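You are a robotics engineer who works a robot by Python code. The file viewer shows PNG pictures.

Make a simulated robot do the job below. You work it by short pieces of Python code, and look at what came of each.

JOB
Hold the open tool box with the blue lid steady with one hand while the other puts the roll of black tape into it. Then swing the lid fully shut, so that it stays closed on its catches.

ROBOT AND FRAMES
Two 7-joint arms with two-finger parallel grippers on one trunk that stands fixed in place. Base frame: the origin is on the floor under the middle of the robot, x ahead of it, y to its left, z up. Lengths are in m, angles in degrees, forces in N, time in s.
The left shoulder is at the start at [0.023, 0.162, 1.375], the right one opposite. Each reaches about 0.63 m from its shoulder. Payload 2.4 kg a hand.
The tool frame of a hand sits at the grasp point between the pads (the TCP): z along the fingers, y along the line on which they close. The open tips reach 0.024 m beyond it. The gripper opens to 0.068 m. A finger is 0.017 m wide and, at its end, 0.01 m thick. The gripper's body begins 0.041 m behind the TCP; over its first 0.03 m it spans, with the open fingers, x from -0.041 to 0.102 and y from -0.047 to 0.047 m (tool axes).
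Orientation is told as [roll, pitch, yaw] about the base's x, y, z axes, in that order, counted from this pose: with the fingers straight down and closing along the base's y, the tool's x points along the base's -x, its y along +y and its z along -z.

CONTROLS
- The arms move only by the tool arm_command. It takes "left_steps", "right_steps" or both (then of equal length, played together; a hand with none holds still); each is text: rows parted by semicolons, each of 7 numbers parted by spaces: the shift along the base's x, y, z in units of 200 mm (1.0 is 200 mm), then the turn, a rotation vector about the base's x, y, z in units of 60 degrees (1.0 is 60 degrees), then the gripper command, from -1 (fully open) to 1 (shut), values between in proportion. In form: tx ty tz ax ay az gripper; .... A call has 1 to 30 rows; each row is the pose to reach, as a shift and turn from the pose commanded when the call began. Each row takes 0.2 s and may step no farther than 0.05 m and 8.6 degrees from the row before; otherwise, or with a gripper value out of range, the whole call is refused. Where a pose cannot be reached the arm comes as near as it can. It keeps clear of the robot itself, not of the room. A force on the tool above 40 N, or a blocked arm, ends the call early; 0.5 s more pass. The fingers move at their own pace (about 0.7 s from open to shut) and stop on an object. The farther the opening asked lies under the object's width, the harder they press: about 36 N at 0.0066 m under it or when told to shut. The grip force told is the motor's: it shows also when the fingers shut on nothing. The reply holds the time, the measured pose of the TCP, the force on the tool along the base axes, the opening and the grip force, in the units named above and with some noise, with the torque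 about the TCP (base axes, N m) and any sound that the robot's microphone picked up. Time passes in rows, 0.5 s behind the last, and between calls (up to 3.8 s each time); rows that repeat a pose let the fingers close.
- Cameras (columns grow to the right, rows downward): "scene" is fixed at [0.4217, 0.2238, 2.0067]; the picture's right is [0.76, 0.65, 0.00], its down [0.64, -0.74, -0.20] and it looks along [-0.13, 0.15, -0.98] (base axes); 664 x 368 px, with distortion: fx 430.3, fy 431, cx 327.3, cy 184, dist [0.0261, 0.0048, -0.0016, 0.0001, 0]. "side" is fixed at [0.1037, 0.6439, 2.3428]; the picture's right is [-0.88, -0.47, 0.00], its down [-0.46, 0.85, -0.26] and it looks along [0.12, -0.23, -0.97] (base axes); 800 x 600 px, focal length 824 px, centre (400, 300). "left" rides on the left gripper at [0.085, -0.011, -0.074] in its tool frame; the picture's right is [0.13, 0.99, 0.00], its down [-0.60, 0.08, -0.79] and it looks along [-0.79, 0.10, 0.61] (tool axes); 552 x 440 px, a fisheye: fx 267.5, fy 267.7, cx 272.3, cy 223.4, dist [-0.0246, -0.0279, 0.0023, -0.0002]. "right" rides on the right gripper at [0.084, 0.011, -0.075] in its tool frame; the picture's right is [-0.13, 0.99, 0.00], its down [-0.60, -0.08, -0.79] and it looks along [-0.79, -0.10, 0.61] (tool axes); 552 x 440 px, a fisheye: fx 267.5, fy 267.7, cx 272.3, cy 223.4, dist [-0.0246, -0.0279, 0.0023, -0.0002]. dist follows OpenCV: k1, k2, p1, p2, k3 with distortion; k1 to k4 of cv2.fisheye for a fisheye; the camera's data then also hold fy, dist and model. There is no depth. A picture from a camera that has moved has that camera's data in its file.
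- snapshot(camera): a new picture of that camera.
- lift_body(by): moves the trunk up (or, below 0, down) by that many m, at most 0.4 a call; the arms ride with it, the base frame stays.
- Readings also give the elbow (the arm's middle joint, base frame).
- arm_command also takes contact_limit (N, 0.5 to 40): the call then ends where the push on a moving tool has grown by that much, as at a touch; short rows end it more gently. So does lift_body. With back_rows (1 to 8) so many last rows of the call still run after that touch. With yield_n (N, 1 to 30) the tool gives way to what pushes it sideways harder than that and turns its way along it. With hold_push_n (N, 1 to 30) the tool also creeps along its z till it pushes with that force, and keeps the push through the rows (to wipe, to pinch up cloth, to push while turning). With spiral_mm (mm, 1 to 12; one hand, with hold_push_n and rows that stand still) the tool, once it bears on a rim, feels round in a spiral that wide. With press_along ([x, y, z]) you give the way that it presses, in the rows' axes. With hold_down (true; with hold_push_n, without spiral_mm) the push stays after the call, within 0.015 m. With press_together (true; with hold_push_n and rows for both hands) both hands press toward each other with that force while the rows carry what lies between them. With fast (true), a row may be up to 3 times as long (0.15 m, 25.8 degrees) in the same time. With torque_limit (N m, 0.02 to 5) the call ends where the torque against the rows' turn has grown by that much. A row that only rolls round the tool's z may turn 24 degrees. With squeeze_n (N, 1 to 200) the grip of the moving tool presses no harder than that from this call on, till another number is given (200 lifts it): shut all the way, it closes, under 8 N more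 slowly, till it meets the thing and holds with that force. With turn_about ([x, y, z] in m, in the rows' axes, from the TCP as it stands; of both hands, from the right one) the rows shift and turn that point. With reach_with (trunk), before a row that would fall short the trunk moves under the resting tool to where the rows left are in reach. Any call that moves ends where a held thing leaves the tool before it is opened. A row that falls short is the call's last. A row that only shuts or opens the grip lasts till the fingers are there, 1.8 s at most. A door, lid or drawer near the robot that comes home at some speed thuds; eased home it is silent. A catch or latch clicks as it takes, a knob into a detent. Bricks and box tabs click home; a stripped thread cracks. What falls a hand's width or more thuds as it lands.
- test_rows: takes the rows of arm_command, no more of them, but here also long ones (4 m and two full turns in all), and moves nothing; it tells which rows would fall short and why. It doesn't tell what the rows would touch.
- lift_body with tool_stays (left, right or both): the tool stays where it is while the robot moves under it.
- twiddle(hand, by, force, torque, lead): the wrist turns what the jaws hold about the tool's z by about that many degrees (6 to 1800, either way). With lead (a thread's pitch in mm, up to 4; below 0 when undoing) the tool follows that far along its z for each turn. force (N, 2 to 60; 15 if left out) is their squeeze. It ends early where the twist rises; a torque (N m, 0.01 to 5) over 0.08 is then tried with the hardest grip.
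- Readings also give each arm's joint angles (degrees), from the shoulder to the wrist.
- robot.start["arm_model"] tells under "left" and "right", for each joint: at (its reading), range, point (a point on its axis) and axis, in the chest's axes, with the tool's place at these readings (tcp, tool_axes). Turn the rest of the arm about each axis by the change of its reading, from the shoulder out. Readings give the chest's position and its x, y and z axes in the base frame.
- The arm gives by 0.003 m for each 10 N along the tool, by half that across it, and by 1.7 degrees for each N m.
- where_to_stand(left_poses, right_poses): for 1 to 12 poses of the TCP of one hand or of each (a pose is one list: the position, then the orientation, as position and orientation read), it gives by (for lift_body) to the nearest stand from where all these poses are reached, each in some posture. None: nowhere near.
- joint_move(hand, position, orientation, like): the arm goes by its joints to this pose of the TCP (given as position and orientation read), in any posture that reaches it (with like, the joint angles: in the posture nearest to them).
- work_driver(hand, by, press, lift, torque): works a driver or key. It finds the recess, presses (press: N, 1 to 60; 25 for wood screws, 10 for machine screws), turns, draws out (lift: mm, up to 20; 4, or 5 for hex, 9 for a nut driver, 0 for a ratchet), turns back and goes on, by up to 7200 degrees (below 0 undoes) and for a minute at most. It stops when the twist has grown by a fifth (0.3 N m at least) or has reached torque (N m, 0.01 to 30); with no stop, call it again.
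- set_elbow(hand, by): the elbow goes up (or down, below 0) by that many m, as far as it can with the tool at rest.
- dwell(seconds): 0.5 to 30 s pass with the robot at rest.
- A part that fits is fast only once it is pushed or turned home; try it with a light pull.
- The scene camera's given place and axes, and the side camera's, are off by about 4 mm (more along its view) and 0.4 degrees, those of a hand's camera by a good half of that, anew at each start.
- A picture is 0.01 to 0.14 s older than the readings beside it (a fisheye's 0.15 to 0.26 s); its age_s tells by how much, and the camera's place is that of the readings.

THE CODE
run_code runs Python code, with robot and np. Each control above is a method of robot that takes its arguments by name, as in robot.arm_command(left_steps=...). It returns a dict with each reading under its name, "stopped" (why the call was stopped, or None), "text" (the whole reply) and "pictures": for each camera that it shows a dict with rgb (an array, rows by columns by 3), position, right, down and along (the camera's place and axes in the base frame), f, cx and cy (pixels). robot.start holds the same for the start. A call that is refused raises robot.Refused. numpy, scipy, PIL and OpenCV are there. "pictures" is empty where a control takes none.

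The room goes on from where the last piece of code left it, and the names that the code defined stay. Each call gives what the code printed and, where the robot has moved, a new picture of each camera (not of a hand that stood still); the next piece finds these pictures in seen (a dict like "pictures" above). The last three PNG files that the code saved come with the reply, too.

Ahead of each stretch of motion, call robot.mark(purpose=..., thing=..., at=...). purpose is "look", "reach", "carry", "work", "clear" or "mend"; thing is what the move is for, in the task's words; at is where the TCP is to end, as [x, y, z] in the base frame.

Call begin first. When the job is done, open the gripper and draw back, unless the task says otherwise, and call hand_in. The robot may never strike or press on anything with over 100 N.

Request:
begin()

```text
The code runs in /workdir/runs/start0.
time_s: 0.0
left_position: [0.2466, 0.3723, 1.442]
left_orientation: [-0.1, 0.0, 0.3]
left_force: [-0.4, -0.3, 0.3]
left_ft_torque: [-0.01, -0.01, -0.02]
left_opening: 0.0678
left_grasp_force: 0.0
left_joint angles: [4.7, 124.8, 15.0, 82.4, 124.1, -110.4, 2.4]
left_elbow: [0.0395, 0.3544, 1.5181]
right_position: [0.3234, 0.0634, 1.4522]
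right_orientation: [-0.1, 0.0, 0.0]
right_force: [0.9, -0.6, 0.1]
right_ft_torque: [0.02, 0.01, -0.01]
right_opening: 0.0681
right_grasp_force: 0.0
right_joint angles: [126.9, -7.6, -81.7, 47.3, -63.7, 115.1, -116.4]
right_elbow: [0.2111, -0.105, 1.5168]
trunk travel left (down, up): [-0.587, 0.262]
chest position: [0.0077, 0.004, 1.3738]
chest axes: [[0.9999, 0.0, -0.0161], [0.0, 1.0, -0.0027], [0.0161, 0.0027, 0.9999]]
at 0 s; pictures: scene, right, left, side
```

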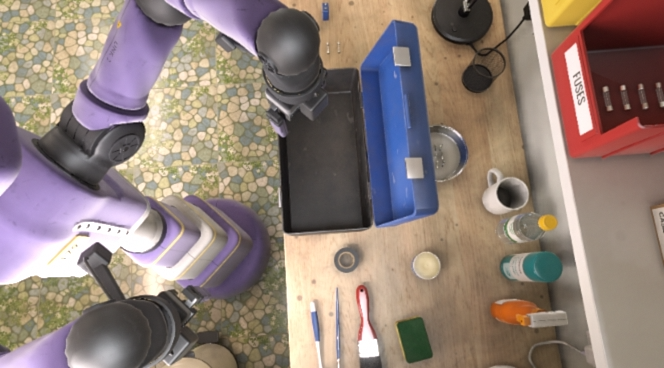

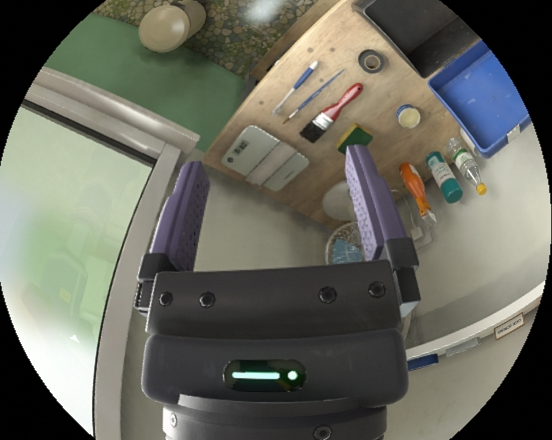

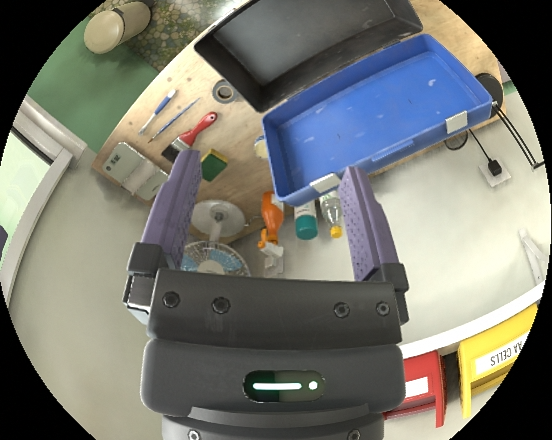

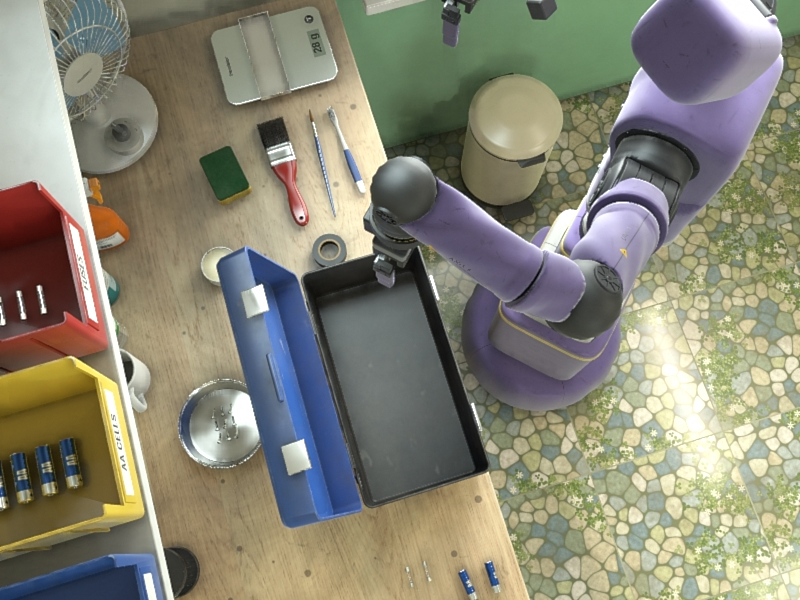

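```python
import cv2, os, pickle
from PIL import Image
S=robot.start
print(S.keys())
for k,p in S['pictures'].items():
    print(k,{a:(b if a!='rgb' else b.shape) for a,b in p.items()})
    Image.fromarray(p['rgb']).save(f'start_{k}.png')
print(S['arm_model'])
def crop(p,x0,y0,x1,y1,s,name,grid=10):
    im=p['rgb'] if isinstance(p,dict) else p
    c=cv2.resize(im[y0:y1,x0:x1],None,fx=s,fy=s,interpolation=cv2.INTER_CUBIC).copy()
    if grid:
        for x in range((x0//grid+1)*grid,x1,grid):
            X=int((x-x0+.5)*s); cv2.line(c,(X,0),(X,8),(255,255,0),1)
            if x%(2*grid)==0: cv2.putText(c,str(x),(X-12,20),0,0.4,(255,255,0),1)
        for y in range((y0//grid+1)*grid,y1,grid):
            Y=int((y-y0+.5)*s); cv2.line(c,(0,Y),(8,Y),(255,255,0),1)
            if y%(2*grid)==0: cv2.putText(c,str(y),(10,Y+4),0,0.4,(255,255,0),1)
    Image.fromarray(c).save(name)
crop(S['pictures']['scene'],250,0,500,300,4,'a.png')
crop(S['pictures']['side'],190,210,520,550,3.5 if 0 else 3,'b.png')
crop(S['pictures']['left'],170,0,520,240,3,'c.png')
```

```text
dict_keys(['stopped', 'text', 'time_s', 'left_position', 'left_orientation', 'left_force', 'left_ft_torque', 'left_opening', 'left_grasp_force', 'left_joint angles', 'left_elbow', 'right_position', 'right_orientation', 'right_force', 'right_ft_torque', 'right_opening', 'right_grasp_force', 'right_joint angles', 'right_elbow', 'trunk travel left (down, up)', 'chest position', 'chest axes', 'pictures', 'arm_model'])
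scene {'position': array([0.4217, 0.2238, 2.0067]), 'right': array([0.757 , 0.6535, 0.    ]), 'down': array([ 0.6404, -0.7419, -0.1988]), 'along': array([-0.1299,  0.1505, -0.98  ]), 'f': 430.3, 'cx': 327.3, 'cy': 184.0, 'fy': 431.0, 'dist': array([ 0.0261,  0.0048, -0.0016,  0.0001,  0.    ]), 'model': 'radial', 'age_s': 0.035, 'rgb': (368, 664, 3)}
right {'position': array([0.2384, 0.0759, 1.526 ]), 'right': array([ 1.302e-01,  9.915e-01, -7.000e-04]), 'down': array([ 0.6047, -0.0788,  0.7926]), 'along': array([ 0.7858, -0.1036, -0.6098]), 'f': 267.5, 'cx': 272.3, 'cy': 223.4, 'fy': 267.7, 'dist': array([-0.0246, -0.0279,  0.0023, -0.0002]), 'model': 'fisheye', 'age_s': 0.169, 'rgb': (440, 552, 3)}
left {'position': array([0.1607, 0.36  , 1.516 ]), 'right': array([-1.343e-01,  9.909e-01,  7.000e-04]), 'down': array([0.6031, 0.0813, 0.7935]), 'along': array([ 0.7863,  0.107 , -0.6085]), 'f': 267.5, 'cx': 272.3, 'cy': 223.4, 'fy': 267.7, 'dist': array([-0.0246, -0.0279,  0.0023, -0.0002]), 'model': 'fisheye', 'age_s': 0.229, 'rgb': (440, 552, 3)}
side {'position': array([0.1037, 0.6439, 2.3428]), 'right': array([-0.8813, -0.4726,  0.    ]), 'down': array([-0.4564,  0.8511, -0.2594]), 'along': array([ 0.1226, -0.2286, -0.9658]), 'f': 824.2, 'cx': 400.0, 'cy': 300.0, 'age_s': 0.051, 'rgb': (600, 800, 3)}
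{'left': {'at': [4.71, 124.79, 15.02, 82.39, 124.09, -110.4, 2.41], 'range': [[-66.0, 170.0], [-23.0, 147.0], [-147.0, 147.0], [2.0, 144.0], [-164.0, 164.0], [-115.0, 115.0], [-172.0, 172.0]], 'point': [[0.0153, 0.0974, 0.0006], [0.0153, 0.1585, 0.0007], [0.0118, 0.2173, 0.0417], [0.0283, 0.3507, 0.1449], [0.0895, 0.3698, 0.1847], [0.229, 0.364, 0.2398], [0.2301, 0.3643, 0.1848]], 'axis': [[0.0, -1.0, -0.0027], [0.9963, -0.0002, 0.0855], [0.0488, -0.8197, -0.5707], [0.326, 0.5532, -0.7666], [-0.9293, 0.0387, -0.3672], [-0.0391, -0.9992, -0.0065], [-0.0202, -0.0057, 0.9998]], 'slides': [False, False, False, False, False, False, False], 'tcp': [0.2323, 0.3649, 0.0739], 'tool_axes': [[-0.9998, -0.0029, -0.0202], [-0.003, 1.0, 0.0056], [0.0202, 0.0057, -0.9998]]}, 'right': {'at': [126.89, -7.63, -81.65, 47.26, -63.69, 115.06, -116.43], 'range': [[-66.0, 170.0], [-23.0, 147.0], [-147.0, 147.0], [2.0, 144.0], [-164.0, 164.0], [-115.0, 115.0], [-172.0, 172.0]], 'point': [[0.0153, -0.1048, 0.0], [0.0153, -0.166, -0.0002], [0.072, -0.1565, 0.0428], [0.1994, -0.1089, 0.1439], [0.2459, -0.0666, 0.1854], [0.3053, 0.0549, 0.2507], [0.3063, 0.0551, 0.1957]], 'axis': [[0.0, -1.0, -0.0027], [0.603, 0.0022, -0.7977], [0.7907, 0.1313, 0.598], [-0.5812, -0.1461, 0.8005], [0.3953, 0.8092, 0.4346], [-0.8952, 0.4454, -0.0151], [0.019, 0.0044, -0.9998]], 'slides': [False, False, False, False, False, False, False], 'tcp': [0.3085, 0.0556, 0.0847], 'tool_axes': [[-0.9998, 0.0004, -0.019], [0.0003, 1.0, 0.0044], [0.019, 0.0044, -0.9998]]}}
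at 0 s; pictures: a.png, b.png, c.png
```

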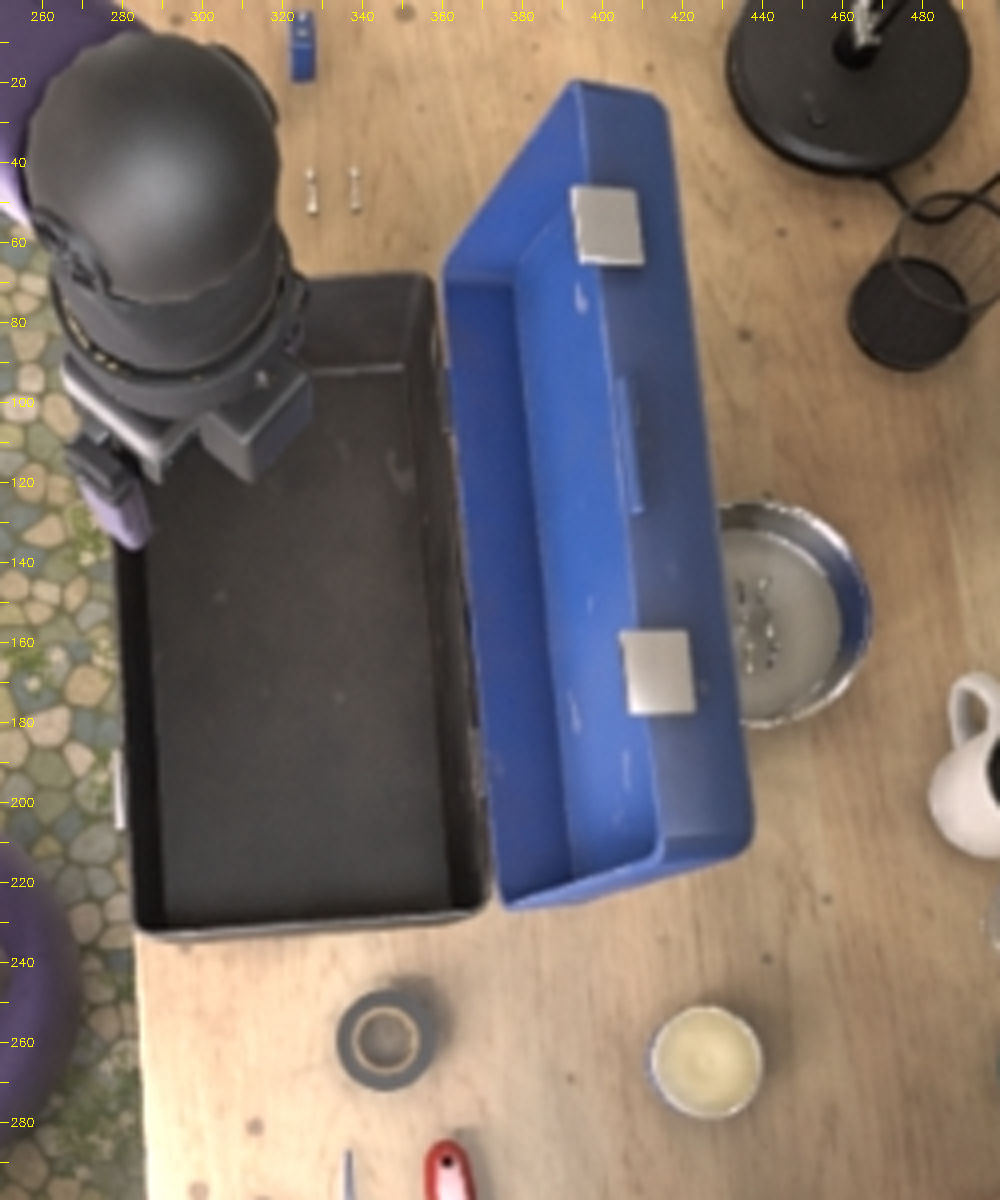

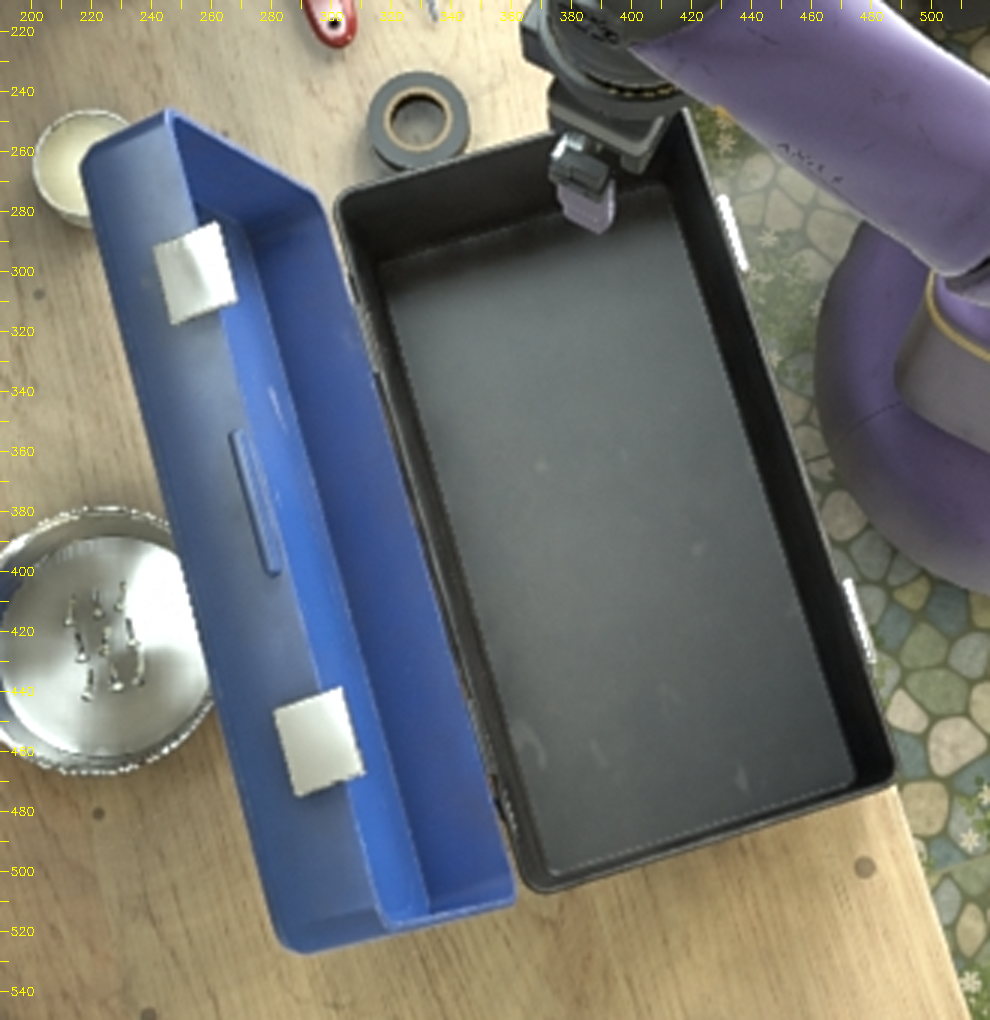

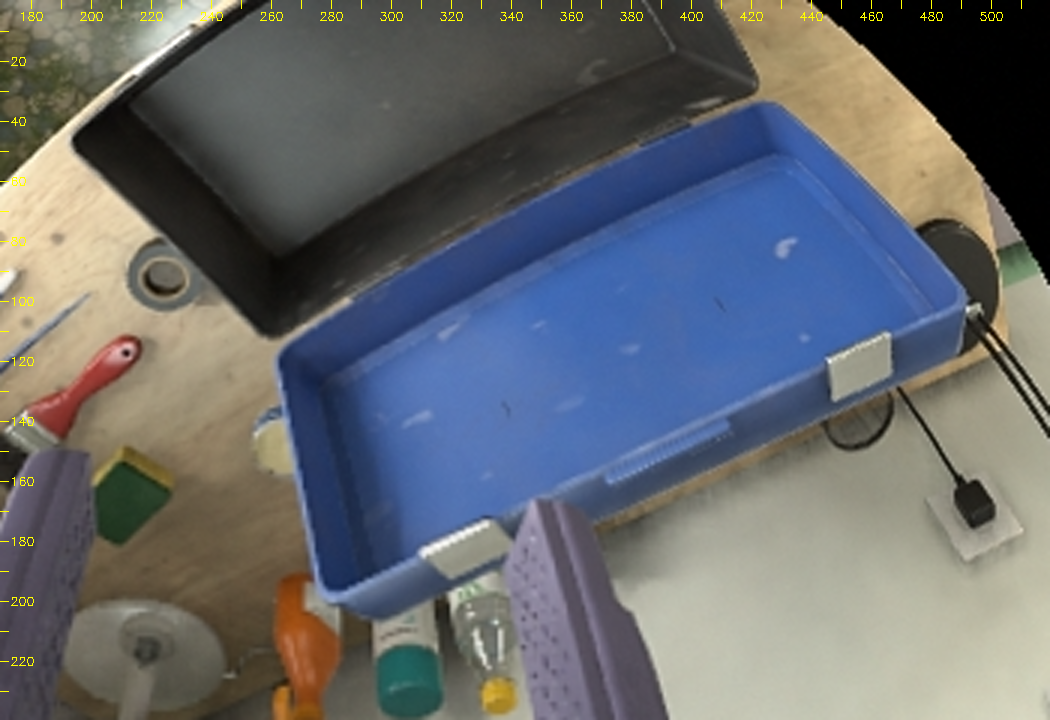

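```python
from scipy.spatial.transform import Rotation as R
from scipy.optimize import least_squares
np.set_printoptions(precision=4,suppress=True,linewidth=150)
def K(p): return np.array([[p['f'],0,p['cx']],[0,p.get('fy',p['f']),p['cy']],[0,0,1.]])
def Rc(p):
    M=np.array([p['right'],p['down'],p['along']],float)
    u,s,vt=np.linalg.svd(M); return u@vt
def proj(p,X):
    X=np.atleast_2d(np.array(X,float)); c=(X-p['position'])@Rc(p).T
    m=p.get('model')
    if m=='fisheye':
        r=np.hypot(c[:,0],c[:,1]); th=np.arctan2(r,c[:,2]); k=p['dist']
        td=th*(1+k[0]*th**2+k[1]*th**4+k[2]*th**6+k[3]*th**8)
        x=c[:,0]/np.maximum(r,1e-9)*td; y=c[:,1]/np.maximum(r,1e-9)*td
    else:
        x=c[:,0]/c[:,2]; y=c[:,1]/c[:,2]
        if 'dist' in p and p['dist'] is not None:
            k1,k2,p1,p2,k3=p['dist']; r2=x*x+y*y; f=1+k1*r2+k2*r2**2+k3*r2**3
            x,y=x*f+2*p1*x*y+p2*(r2+2*x*x), y*f+p1*(r2+2*y*y)+2*p2*x*y
    return np.c_[p['f']*x+p['cx'],p.get('fy',p['f'])*y+p['cy']]
def ray(p,uv):
    x=(uv[0]-p['cx'])/p['f']; y=(uv[1]-p['cy'])/p.get('fy',p['f'])
    m=p.get('model')
    if m=='fisheye':
        td=np.hypot(x,y); th=td; k=p['dist']
        for i in range(30): th=td/(1+k[0]*th**2+k[1]*th**4+k[2]*th**6+k[3]*th**8)
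        d=np.array([x/td*np.sin(th),y/td*np.sin(th),np.cos(th)])
    elif 'dist' in p and p['dist'] is not None:
        q=cv2.undistortPoints(np.array([[uv]],float),K(p),np.array(p['dist'],float))[0,0]; d=np.array([q[0],q[1],1])
    else: d=np.array([x,y,1])
    d=Rc(p).T@d; return np.array(p['position'],float),d/np.linalg.norm(d)
def onz(p,uv,z):
    o,d=ray(p,uv); return o+d*(z-o[2])/d[2]
def tri(obs):
    A=np.zeros((3,3));b=np.zeros(3)
    for p,uv in obs:
        o,d=ray(p,uv); M=np.eye(3)-np.outer(d,d); A+=M;b+=M@o
    X=np.linalg.solve(A,b)
    return X,[np.round(proj(p,X)[0]-uv,1) for p,uv in obs]
P0=S['pictures']; sc,sd,lf,rt=P0['scene'],P0['side'],P0['left'],P0['right']
def A_(x,y): return (250+x/4-.5,y/4-.5)
def B_(x,y): return (190+x/3-.5,210+y/3-.5)
def C_(x,y): return (170+x/3-.5,y/3-.5)
pts={'tape':[(sc,A_(385,1040)),(sd,B_(419,119)),(lf,C_(164,276)),(rt,(371,61))],
'brushhole':[(sc,A_(447,1161)),(sd,B_(333,22)),(lf,C_(126,352))],
'latchR':[(sc,A_(657,672)),(sd,B_(196,273)),(lf,C_(464,548))],
'latchL':[(sc,A_(607,226)),(sd,B_(319,741)),(lf,C_(860,366))],
'rim_backR':[(sc,A_(486,908)),(sd,B_(338,196)),(lf,C_(270,336))],
'rim_frontR':[(sc,A_(138,932)),(lf,C_(73,145)),(sd,B_(686,105))],
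'rim_backL':[(sc,A_(430,276)),(sd,B_(530,890)),(lf,C_(758,88))],
'floor_backL':[(sc,A_(402,369)),(sd,B_(552,874)),(lf,C_(674,50))],
'lid_topR':[(sc,A_(659,857)),(sd,B_(168,112)),(lf,C_(325,597))],
'lid_topL':[(sc,A_(575,84)),(sd,B_(386,924)),(lf,C_(964,296))],
'lid_hingeR':[(sc,A_(503,905)),(sd,B_(317,197)),(lf,C_(278,355))],
'lid_hingeL':[(sc,A_(444,270)),(sd,B_(514,897)),(lf,C_(770,102))],
'lid_outR':[(sc,A_(750,848)),(sd,B_(84,160)),(lf,C_(370,619))],
'lid_outL':[(sc,A_(660,96)),(sd,B_(285,948))],
'lipR':[(sc,A_(636,512)),(sd,B_(236,431)),(lf,C_(608,478))],
'lipL':[(sc,A_(621,378)),(sd,B_(275,574)),(lf,C_(729,425))],
}
T={}
for k,o in pts.items():
    X,e=tri(o); T[k]=X; print(k,X,e)
crop(rt,280,0,540,200,4,'a.png')
```

```text
tape [0.4384 0.2811 0.9156] [array([ 1.6, -1.3]), array([3.1, 0.7]), array([-0.2,  0.3]), array([-1.1,  1.4])]
brushhole [0.519  0.2485 0.907 ] [array([2.2, 0.2]), array([2.9, 0.3]), array([-0.4,  0.1])]
latchR [0.4222 0.4746 1.2267] [array([ 1.8, -0. ]), array([ 2.1, -0.5]), array([ 0.1, -0.3])]
latchL [0.2629 0.6341 1.229 ] [array([ 1.7, -1. ]), array([ 2.3, -0.3]), array([-1.1, -0.2])]
rim_backR [0.4343 0.3686 1.0147] [array([1.5, 0. ]), array([2. , 0.9]), array([-0.9,  0.4])]
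rim_frontR [0.2917 0.2288 1.0172] [array([ 1.8, -0.6]), array([-1.4, -1.4]), array([-0.2, -0.7])]
rim_backL [0.1578 0.6468 1.0207] [array([ 1.4, -1. ]), array([ 2.3, -0.1]), array([-1.2,  0.2])]
floor_backL [0.1563 0.6333 0.9037] [array([ 1.7, -1.2]), array([ 2.1, -0.3]), array([-1.4, -0.1])]
lid_topR [0.4776 0.4109 1.2176] [array([ 2.3, -0.5]), array([ 2. , -0.4]), array([-0.8, -0.5])]
lid_topL [0.1992 0.6887 1.2199] [array([ 1.4, -1.6]), array([ 1.9, -0.6]), array([-1.4, -0.3])]
lid_hingeR [0.4413 0.3756 1.0269] [array([ 2.1, -0.1]), array([2.4, 0.2]), array([-0.8, -0. ])]
lid_hingeL [0.1635 0.6535 1.0278] [array([ 1.6, -1.4]), array([ 2.2, -0.4]), array([-1.6, -0.1])]
lid_outR [0.5081 0.4456 1.2013] [array([ 2. , -0.5]), array([ 1.7, -2.3]), array([ 0.8, -1.2])]
lid_outL [0.2342 0.7196 1.2024] [array([1.6, 0.1]), array([ 2.5, -0.2])]
lipR [0.3661 0.5308 1.2258] [array([ 2.3, -0.6]), array([2.9, 0.3]), array([-1.3,  0.1])]
lipL [0.3181 0.5786 1.2276] [array([ 2.3, -0.9]), array([ 2.3, -0.7]), array([-1. , -0.7])]
at 0 s; pictures: a.png
```

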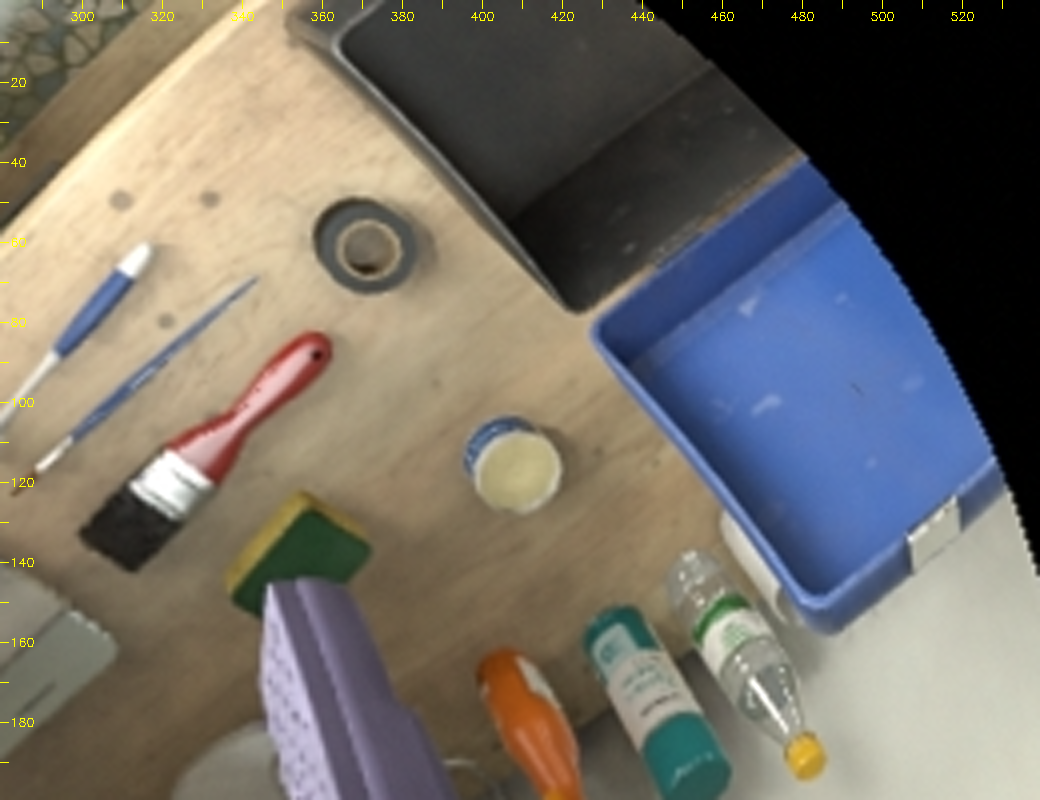

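```python
def D_(x,y): return (280+x/4-.5,y/4-.5)
pts['tape'][3]=(rt,D_(368,249))
pts['brushhole'].append((rt,D_(317,354)))
pts['rim_backR'].append((rt,D_(578,312)))
pts['lid_hingeR'].append((rt,D_(593,332)))
pts['lid_topR'].append((rt,D_(815,607)))
pts['latchR'].append((rt,D_(934,536)))
pts['lid_outR'].append((rt,D_(826,633)))
pts['knot1']=[(sc,A_(254,1127)),(rt,D_(209,199)),(lf,C_(58,239))]
pts['knot2']=[(sc,A_(404,12)),(sd,B_(148,1016))]
pts['knot3']=[(sc,A_(746,335)),(sd,B_(98,814))]
pts['knot4']=[(sc,A_(766,958)),(sd,B_(39,294))]
cams=[sc,sd,lf,rt]
def adj(p,d):
    q=dict(p); Rr=R.from_rotvec(d[3:]).as_matrix()
    q['position']=p['position']+d[:3]
    for a in('right','down','along'): q[a]=Rr@p[a]
    return q
names=list(pts)
X0=np.array([tri(pts[k])[0] for k in names])
def ci(p): return [i for i,c in enumerate(cams) if c is p][0]
def res(x):
    d=x[:24].reshape(4,6); X=x[24:].reshape(-1,3); cs=[adj(c,d[i]) for i,c in enumerate(cams)]
    r=[]
    for j,k in enumerate(names):
        for p,uv in pts[k]: r+=list((proj(cs[ci(p)],X[j])[0]-uv)/0.5)
    for i in range(4):
        s=1 if i<2 else .6
        r+=list(d[i,:3]/(0.003*s))+list(d[i,3:]/np.radians(0.3*s))
    return np.array(r)
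so=least_squares(res,np.r_[np.zeros(24),X0.ravel()],loss='soft_l1')
dd=so.x[:24].reshape(4,6); print(dd[:,:3]*1000,np.degrees(dd[:,3:]))
CA=[adj(c,dd[i]) for i,c in enumerate(cams)]
U=np.array([-1,1,0])/2**.5; V=np.array([1,1,0])/2**.5; Z=np.array([0,0,1.])
for j,k in enumerate(names):
    X=so.x[24:].reshape(-1,3)[j]; T[k]=X
    print(k,X,'u,v',round(X@U,4),round(X@V,4),[np.round(proj(CA[ci(p)],X)[0]-uv,1) for p,uv in pts[k]])
def ws(**k):
    try:
        r=robot.where_to_stand(**k); return r['text']
    except Exception as e: return repr(e)
print('R tape down',ws(right_poses=[[0.438,0.281,0.915,0,0,45]]))
for pit in(-20,-35,-50,-65): print('R tape',pit,ws(right_poses=[[0.438,0.281,0.915,0,pit,45]]))
for pit in(0,-15,-30): print('L tape',pit,ws(left_poses=[[0.438,0.281,0.915,0,pit,15]]))
for pit in(0,-20,-40,-60): print('R corner',pit,ws(right_poses=[[0.32,0.255,1.01,0,pit,45]]))
```

```text
[[-0.6513  0.1663  1.2467]
 [ 0.5242 -1.6944 -0.9057]
 [-0.8253  1.7474  0.626 ]
 [ 0.8839 -0.8688 -0.7516]] [[ 0.354   0.013   0.0292]
 [ 0.0306  0.2487 -0.0269]
 [-0.1445  0.0104  0.0652]
 [-0.0669 -0.0893 -0.0954]]
tape [0.4369 0.2826 0.9176] u,v -0.1092 0.5088 [array([0. , 0.2]), array([0.1, 0. ]), array([0.1, 0.3]), array([ 0.1, -0.2])]
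brushhole [0.5137 0.2521 0.9153] u,v -0.1849 0.5415 [array([0.2, 0.2]), array([0.7, 0.1]), array([0.2, 0.1]), array([-0. ,  0.2])]
latchR [0.4191 0.4759 1.2297] u,v 0.0402 0.6328 [array([-0.3,  0.7]), array([-0.3, -0.3]), array([ 0.7, -0.1]), array([ 0.4, -0.4])]
latchL [0.2603 0.6349 1.2319] u,v 0.2649 0.6331 [array([-0.3,  0.3]), array([-0. ,  0.1]), array([0.1, 0.2])]
rim_backR [0.4294 0.3709 1.0235] u,v -0.0414 0.5659 [array([-0.7, -0.1]), array([-0. ,  0.6]), array([-0.2,  0.7]), array([-0.2,  0.2])]
rim_frontR [0.2884 0.2316 1.0194] u,v -0.0401 0.3677 [array([ 0. , -0.2]), array([-0.4, -2.4]), array([-2.3, -0.1])]
rim_backL [0.1554 0.6477 1.0246] u,v 0.3481 0.5679 [array([-0.4,  0.1]), array([0. , 0.1]), array([0. , 0.3])]
floor_backL [0.1536 0.6346 0.9082] u,v 0.3402 0.5573 [array([-0. , -0.2]), array([-0.1, -0. ]), array([-0.1, -0.2])]
lid_topR [0.4732 0.4129 1.2225] u,v -0.0427 0.6266 [array([ 0.1, -0.7]), array([-0.1, -0.2]), array([-0.1,  0.1]), array([-0.2, -0.3])]
lid_topL [0.1966 0.6894 1.2228] u,v 0.3484 0.6265 [array([-0.6, -0.2]), array([-0.2,  0. ]), array([-0.1,  0.1])]
lid_hingeR [0.4372 0.3778 1.0325] u,v -0.042 0.5763 [array([0.1, 0.2]), array([0.2, 0.2]), array([-0. , -0.1]), array([0.1, 0.2])]
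lid_hingeL [0.161  0.6546 1.0318] u,v 0.349 0.5767 [array([-0.1, -0.3]), array([-0.1, -0. ]), array([-0.2, -0. ])]
lid_outR [0.5033 0.4473 1.206 ] u,v -0.0395 0.6722 [array([-0.5, -0.6]), array([-0.3, -1.9]), array([ 1.6, -0.7]), array([-0.4,  0.5])]
lid_outL [0.2315 0.7196 1.2115] u,v 0.3451 0.6725 [array([-0.1, -0. ]), array([-0.,  0.])]
lipR [0.3631 0.532  1.2292] u,v 0.1194 0.6329 [array([0.2, 0.2]), array([0.6, 0.6]), array([-0.3,  0.4])]
lipL [0.3153 0.5797 1.2307] u,v 0.1869 0.6329 [array([ 0.3, -0. ]), array([-0. , -0.3]), array([ 0.2, -0.3])]
knot1 [0.4102 0.1895 0.9026] u,v -0.156 0.424 [array([0.3, 0.1]), array([ 0.2, -0.1]), array([-0.3, -0.3])]
knot2 [0.2627 0.7672 1.2569] u,v 0.3567 0.7282 [array([96.7,  0.1]), array([0.4, 0. ])]
knot3 [0.3539 0.7147 1.1114] u,v 0.2551 0.7556 [array([10.9,  0.1]), array([0.4, 0. ])]
knot4 [0.5878 0.4827 0.9005] u,v -0.0743 0.757 [array([0.1, 0. ]), array([0.1, 0. ])]
R tape down by: None
R tape -20 by: None
R tape -35 by: None
R tape -50 by: None
R tape -65 by: None
L tape 0 by: -0.3
L tape -15 by: -0.3
L tape -30 by: -0.2
R corner 0 by: None
R corner -20 by: None
R corner -40 by: -0.2
R corner -60 by: -0.2
at 0 s; pictures: scene, side
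```

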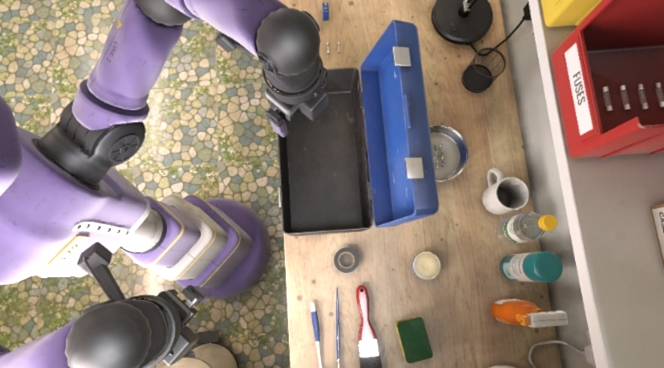

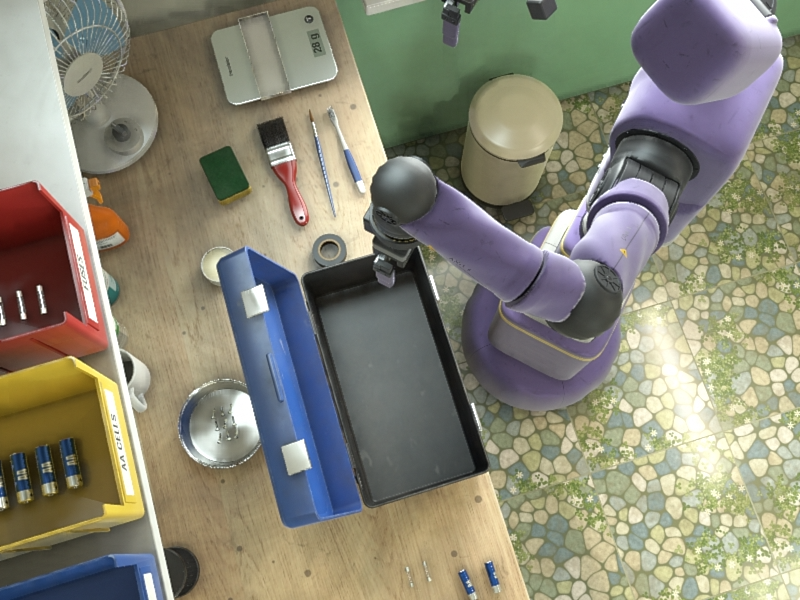

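```python
for k in('knot2','knot3'): pts.pop(k)
pts['rim_frontR']=[(sc,A_(138,932)),(lf,C_(73,145))]
pts.pop('lid_outR'); pts.pop('rim_frontR')
names=list(pts); X0=np.array([tri(pts[k])[0] for k in names])
so=least_squares(res,np.r_[np.zeros(24),X0.ravel()],loss='soft_l1')
dd=so.x[:24].reshape(4,6); print(dd[:,:3]*1000,np.degrees(dd[:,3:]))
CA=[adj(c,dd[i]) for i,c in enumerate(cams)]
def uvz(X): X=np.array(X); return np.array([X@U,X@V,X[2]])
def W(u,v,z): return u*U+v*V+z*Z
for j,k in enumerate(names):
    X=so.x[24:].reshape(-1,3)[j]; T[k]=X; print(k,X,uvz(X))
# average several stills to cut the grain
def avg(cam,n=5):
    ims=[]
    for i in range(n):
        r=robot.snapshot(camera=cam); p=r['pictures'][cam]; ims.append(p['rgb'].astype(float))
    p=dict(p); p['rgb']=np.mean(ims,0).astype(np.uint8); return p
sd2=adj(avg('side'),dd[1]); sc2=adj(avg('scene'),dd[0])
def overlay(p,curves,x0,y0,x1,y1,s,name=None,gamma=1.0):
    im=(255*(p['rgb']/255.)**gamma).astype(np.uint8)
    c=cv2.resize(im[y0:y1,x0:x1],None,fx=s,fy=s,interpolation=cv2.INTER_CUBIC).copy()
    cols=[(255,0,0),(0,255,0),(255,255,0),(0,255,255),(255,0,255)]
    for i,cu in enumerate(curves):
        q=(proj(p,cu)-[x0,y0]+.5)*s
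        for a in q:
            if np.all(np.abs(a)<1e4): cv2.circle(c,(int(a[0]),int(a[1])),1,cols[i%5],-1)
    if name: Image.fromarray(c).save(name)
    return c
def circ(c,r,n=36): a=np.linspace(0,2*np.pi,n,endpoint=False); return np.array(c)+np.c_[r*np.cos(a),r*np.sin(a),0*a]
tp=T['tape']
cur=[circ(tp,0.029),circ(tp,0.017),circ([tp[0],tp[1],0.901],0.029)]
ims=[]
for p in(sc2,sd2,CA[2],CA[3]):
    c=proj(p,tp)[0].astype(int); ims.append(overlay(p,cur,c[0]-25,c[1]-25,c[0]+25,c[1]+25,10))
Image.fromarray(np.vstack([np.hstack(ims[:2]),np.hstack(ims[2:])])).save('a.png')
for z in (1.6,1.4,1.2,1.1,1.0,0.9):
    lo,hi=0.5,0.9;last=None
    for i in range(6):
        m=(lo+hi)/2; r=robot.where_to_stand(left_poses=[[m,0.162,z,0,-90,0]])
        if r['by'] is None: hi=m
        else: lo=m;last=r['by']
    print(z,lo,last)
```

```text
[[-0.4691  0.1587  0.1211]
 [ 0.5554 -1.0754 -0.1883]
 [-0.746   0.9527  0.6788]
 [ 0.7087 -0.56   -0.6496]] [[ 0.3471  0.0506  0.014 ]
 [ 0.0237  0.2481 -0.2105]
 [-0.1184 -0.0185  0.0847]
 [-0.0707 -0.1028 -0.0385]]
tape [0.4359 0.2823 0.9197] [-0.1086  0.5079  0.9197]
brushhole [0.5125 0.2519 0.9178] [-0.1843  0.5405  0.9178]
latchR [0.4186 0.4753 1.2305] [0.0401 0.6321 1.2305]
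latchL [0.2605 0.6348 1.2315] [0.2647 0.6331 1.2315]
rim_backR [0.4286 0.3703 1.0251] [-0.0412  0.5649  1.0251]
rim_backL [0.1555 0.648  1.0235] [0.3482 0.5681 1.0235]
floor_backL [0.1536 0.6348 0.907 ] [0.3403 0.5575 0.907 ]
lid_topR [0.4725 0.4123 1.2235] [-0.0425  0.6256  1.2235]
lid_topL [0.1969 0.6895 1.2222] [0.3484 0.6268 1.2222]
lid_hingeR [0.4364 0.3773 1.034 ] [-0.0418  0.5754  1.034 ]
lid_hingeL [0.1611 0.6548 1.0308] [0.3491 0.5769 1.0308]
lid_outL [0.2318 0.7197 1.2107] [0.345  0.6728 1.2107]
lipR [0.363  0.5314 1.2295] [0.1191 0.6325 1.2295]
lipL [0.3154 0.5793 1.2306] [0.1866 0.6326 1.2306]
knot1 [0.4096 0.1895 0.9047] [-0.1556  0.4237  0.9047]
knot4 [0.5868 0.4818 0.9027] [-0.0743  0.7556  0.9027]
1.6 0.625 0.2
1.4 0.625 0.0
1.2 0.6375 -0.2
1.1 0.6499999999999999 -0.3
1.0 0.6749999999999999 -0.5
0.9 0.69375 -0.5
at 0 s; pictures: scene, side, a.png
```

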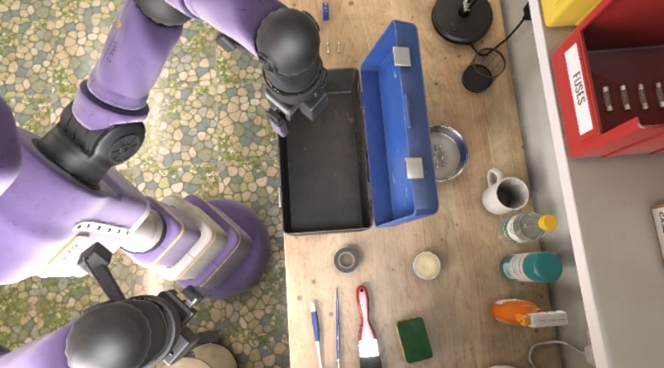

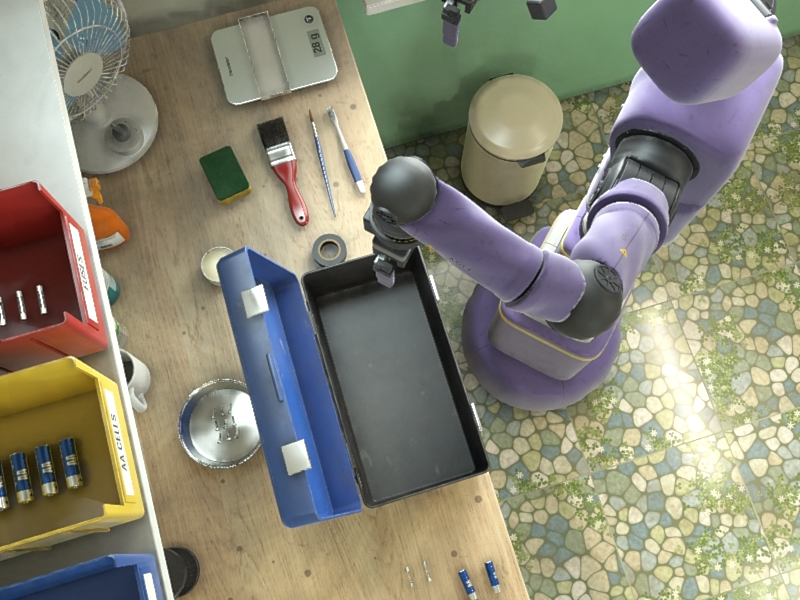

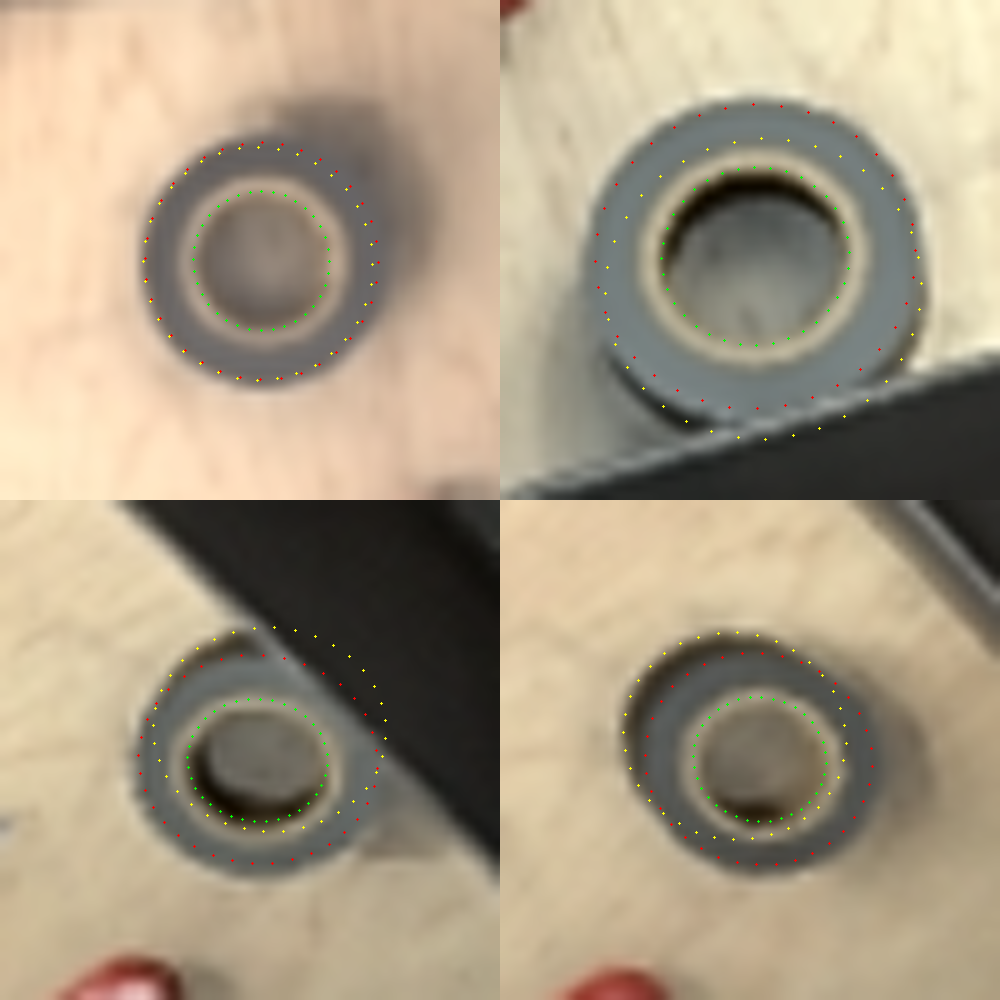

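```python
R0=np.diag([-1.,1,-1])
def ori(rpy): return R.from_euler('xyz',rpy,degrees=True).as_matrix()@R0
def rpy(M): return R.from_matrix(M@R0.T).as_euler('xyz',degrees=True)
last=S
def pose(h,r=None):
    r=r or last; return np.array(r[h+'_position'],float),ori(r[h+'_orientation'])
def gv(op): return float(np.clip(1-2*op/0.068,-1,1))
def rows(base,ps):
    p0,M0=base; out=[]
    for p,M,g in ps:
        t=(p-p0)/0.2; a=np.degrees(R.from_matrix(M@M0.T).as_rotvec())/60
        out.append(' '.join(f'{x:.5f}' for x in [*t,*a,g]))
    return '; '.join(out)
def seg(a,b,n=30): return np.linspace(a,b,n)
BX=dict(u0=-0.0455,u1=0.352,v0=0.365,v1=0.570,zt=1.024,zb=0.903,hv=0.5725,hz=1.027,L=0.2075,D=0.05,phi=104.7)
def lidpt(u,r,n,phi=None,B=None):
    B=B or BX; ph=np.radians(B['phi'] if phi is None else phi)
    return W(u,B['hv']-r*np.cos(ph)+n*np.sin(ph),B['hz']+r*np.sin(ph)+n*np.cos(ph))
def poly(P,n=30): return np.vstack([seg(P[i],P[(i+1)%len(P)],n) for i in range(len(P))])
def wire(phi=None):
    B=BX; c=[(B['u0'],B['v0']),(B['u1'],B['v0']),(B['u1'],B['v1']),(B['u0'],B['v1'])]
    l=[(B['u0'],0.0025),(B['u1'],0.0025),(B['u1'],B['L']),(B['u0'],B['L'])]
    return [poly([W(u,v,B['zt']) for u,v in c]),poly([W(u,v,B['zb']) for u,v in c]),poly([lidpt(u,r,0,phi) for u,r in l]),poly([lidpt(u,r,B['D'],phi) for u,r in l])]
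overlay(sc2,wire(),260,5,460,250,5,'a.png',0.7); overlay(sd2,wire(),205,230,505,540,4,'b.png',0.7); overlay(CA[2],wire(),180,0,510,220,4,'c.png',0.7)
print('bin',uvz(tri([(CA[0],(570,158)),(CA[1],(38,182))])[0]),tri([(CA[0],(570,158)),(CA[1],(38,182))])[1])
def lidM(theta,side):
    t=np.radians(theta); z=V*np.cos(t)-Z*np.sin(t); x=side*U
    return np.c_[x,np.cross(z,x),z]
for side in(-1,1):
    ps=[(W(0.153,0.5,1.3),ori([0,0,70 if side<0 else -20]),-1),(W(0.153,0.62,1.26),lidM(62,side),-1),(W(0.153,0.648,1.21),lidM(62,side),-1)]
    for ph in np.linspace(95,0,12):
        ps.append((lidpt(0.153,0.21,0.025,ph),lidM(30+32*ph/105,side),-1))
    r=robot.test_rows(left_steps=rows(pose('left'),ps)); print(side,r['text'])
```

```text
bin [-0.0391  0.7617  1.5444] [array([26.2,  2.6]), array([25.9,  5.2])]
-1 left hand would fall short: row 13, 14, 15 (row 13: joint 3, 4, 7 at its end (1 is at the shoulder); short by 0.019 m and 2.0 degrees; another posture of the arm reaches the last pose; with reach_with the robot looks for a place from which the rows are in reach)
1 every row is in reach
at 0 s; pictures: scene, side, a.png, b.png, c.png
```

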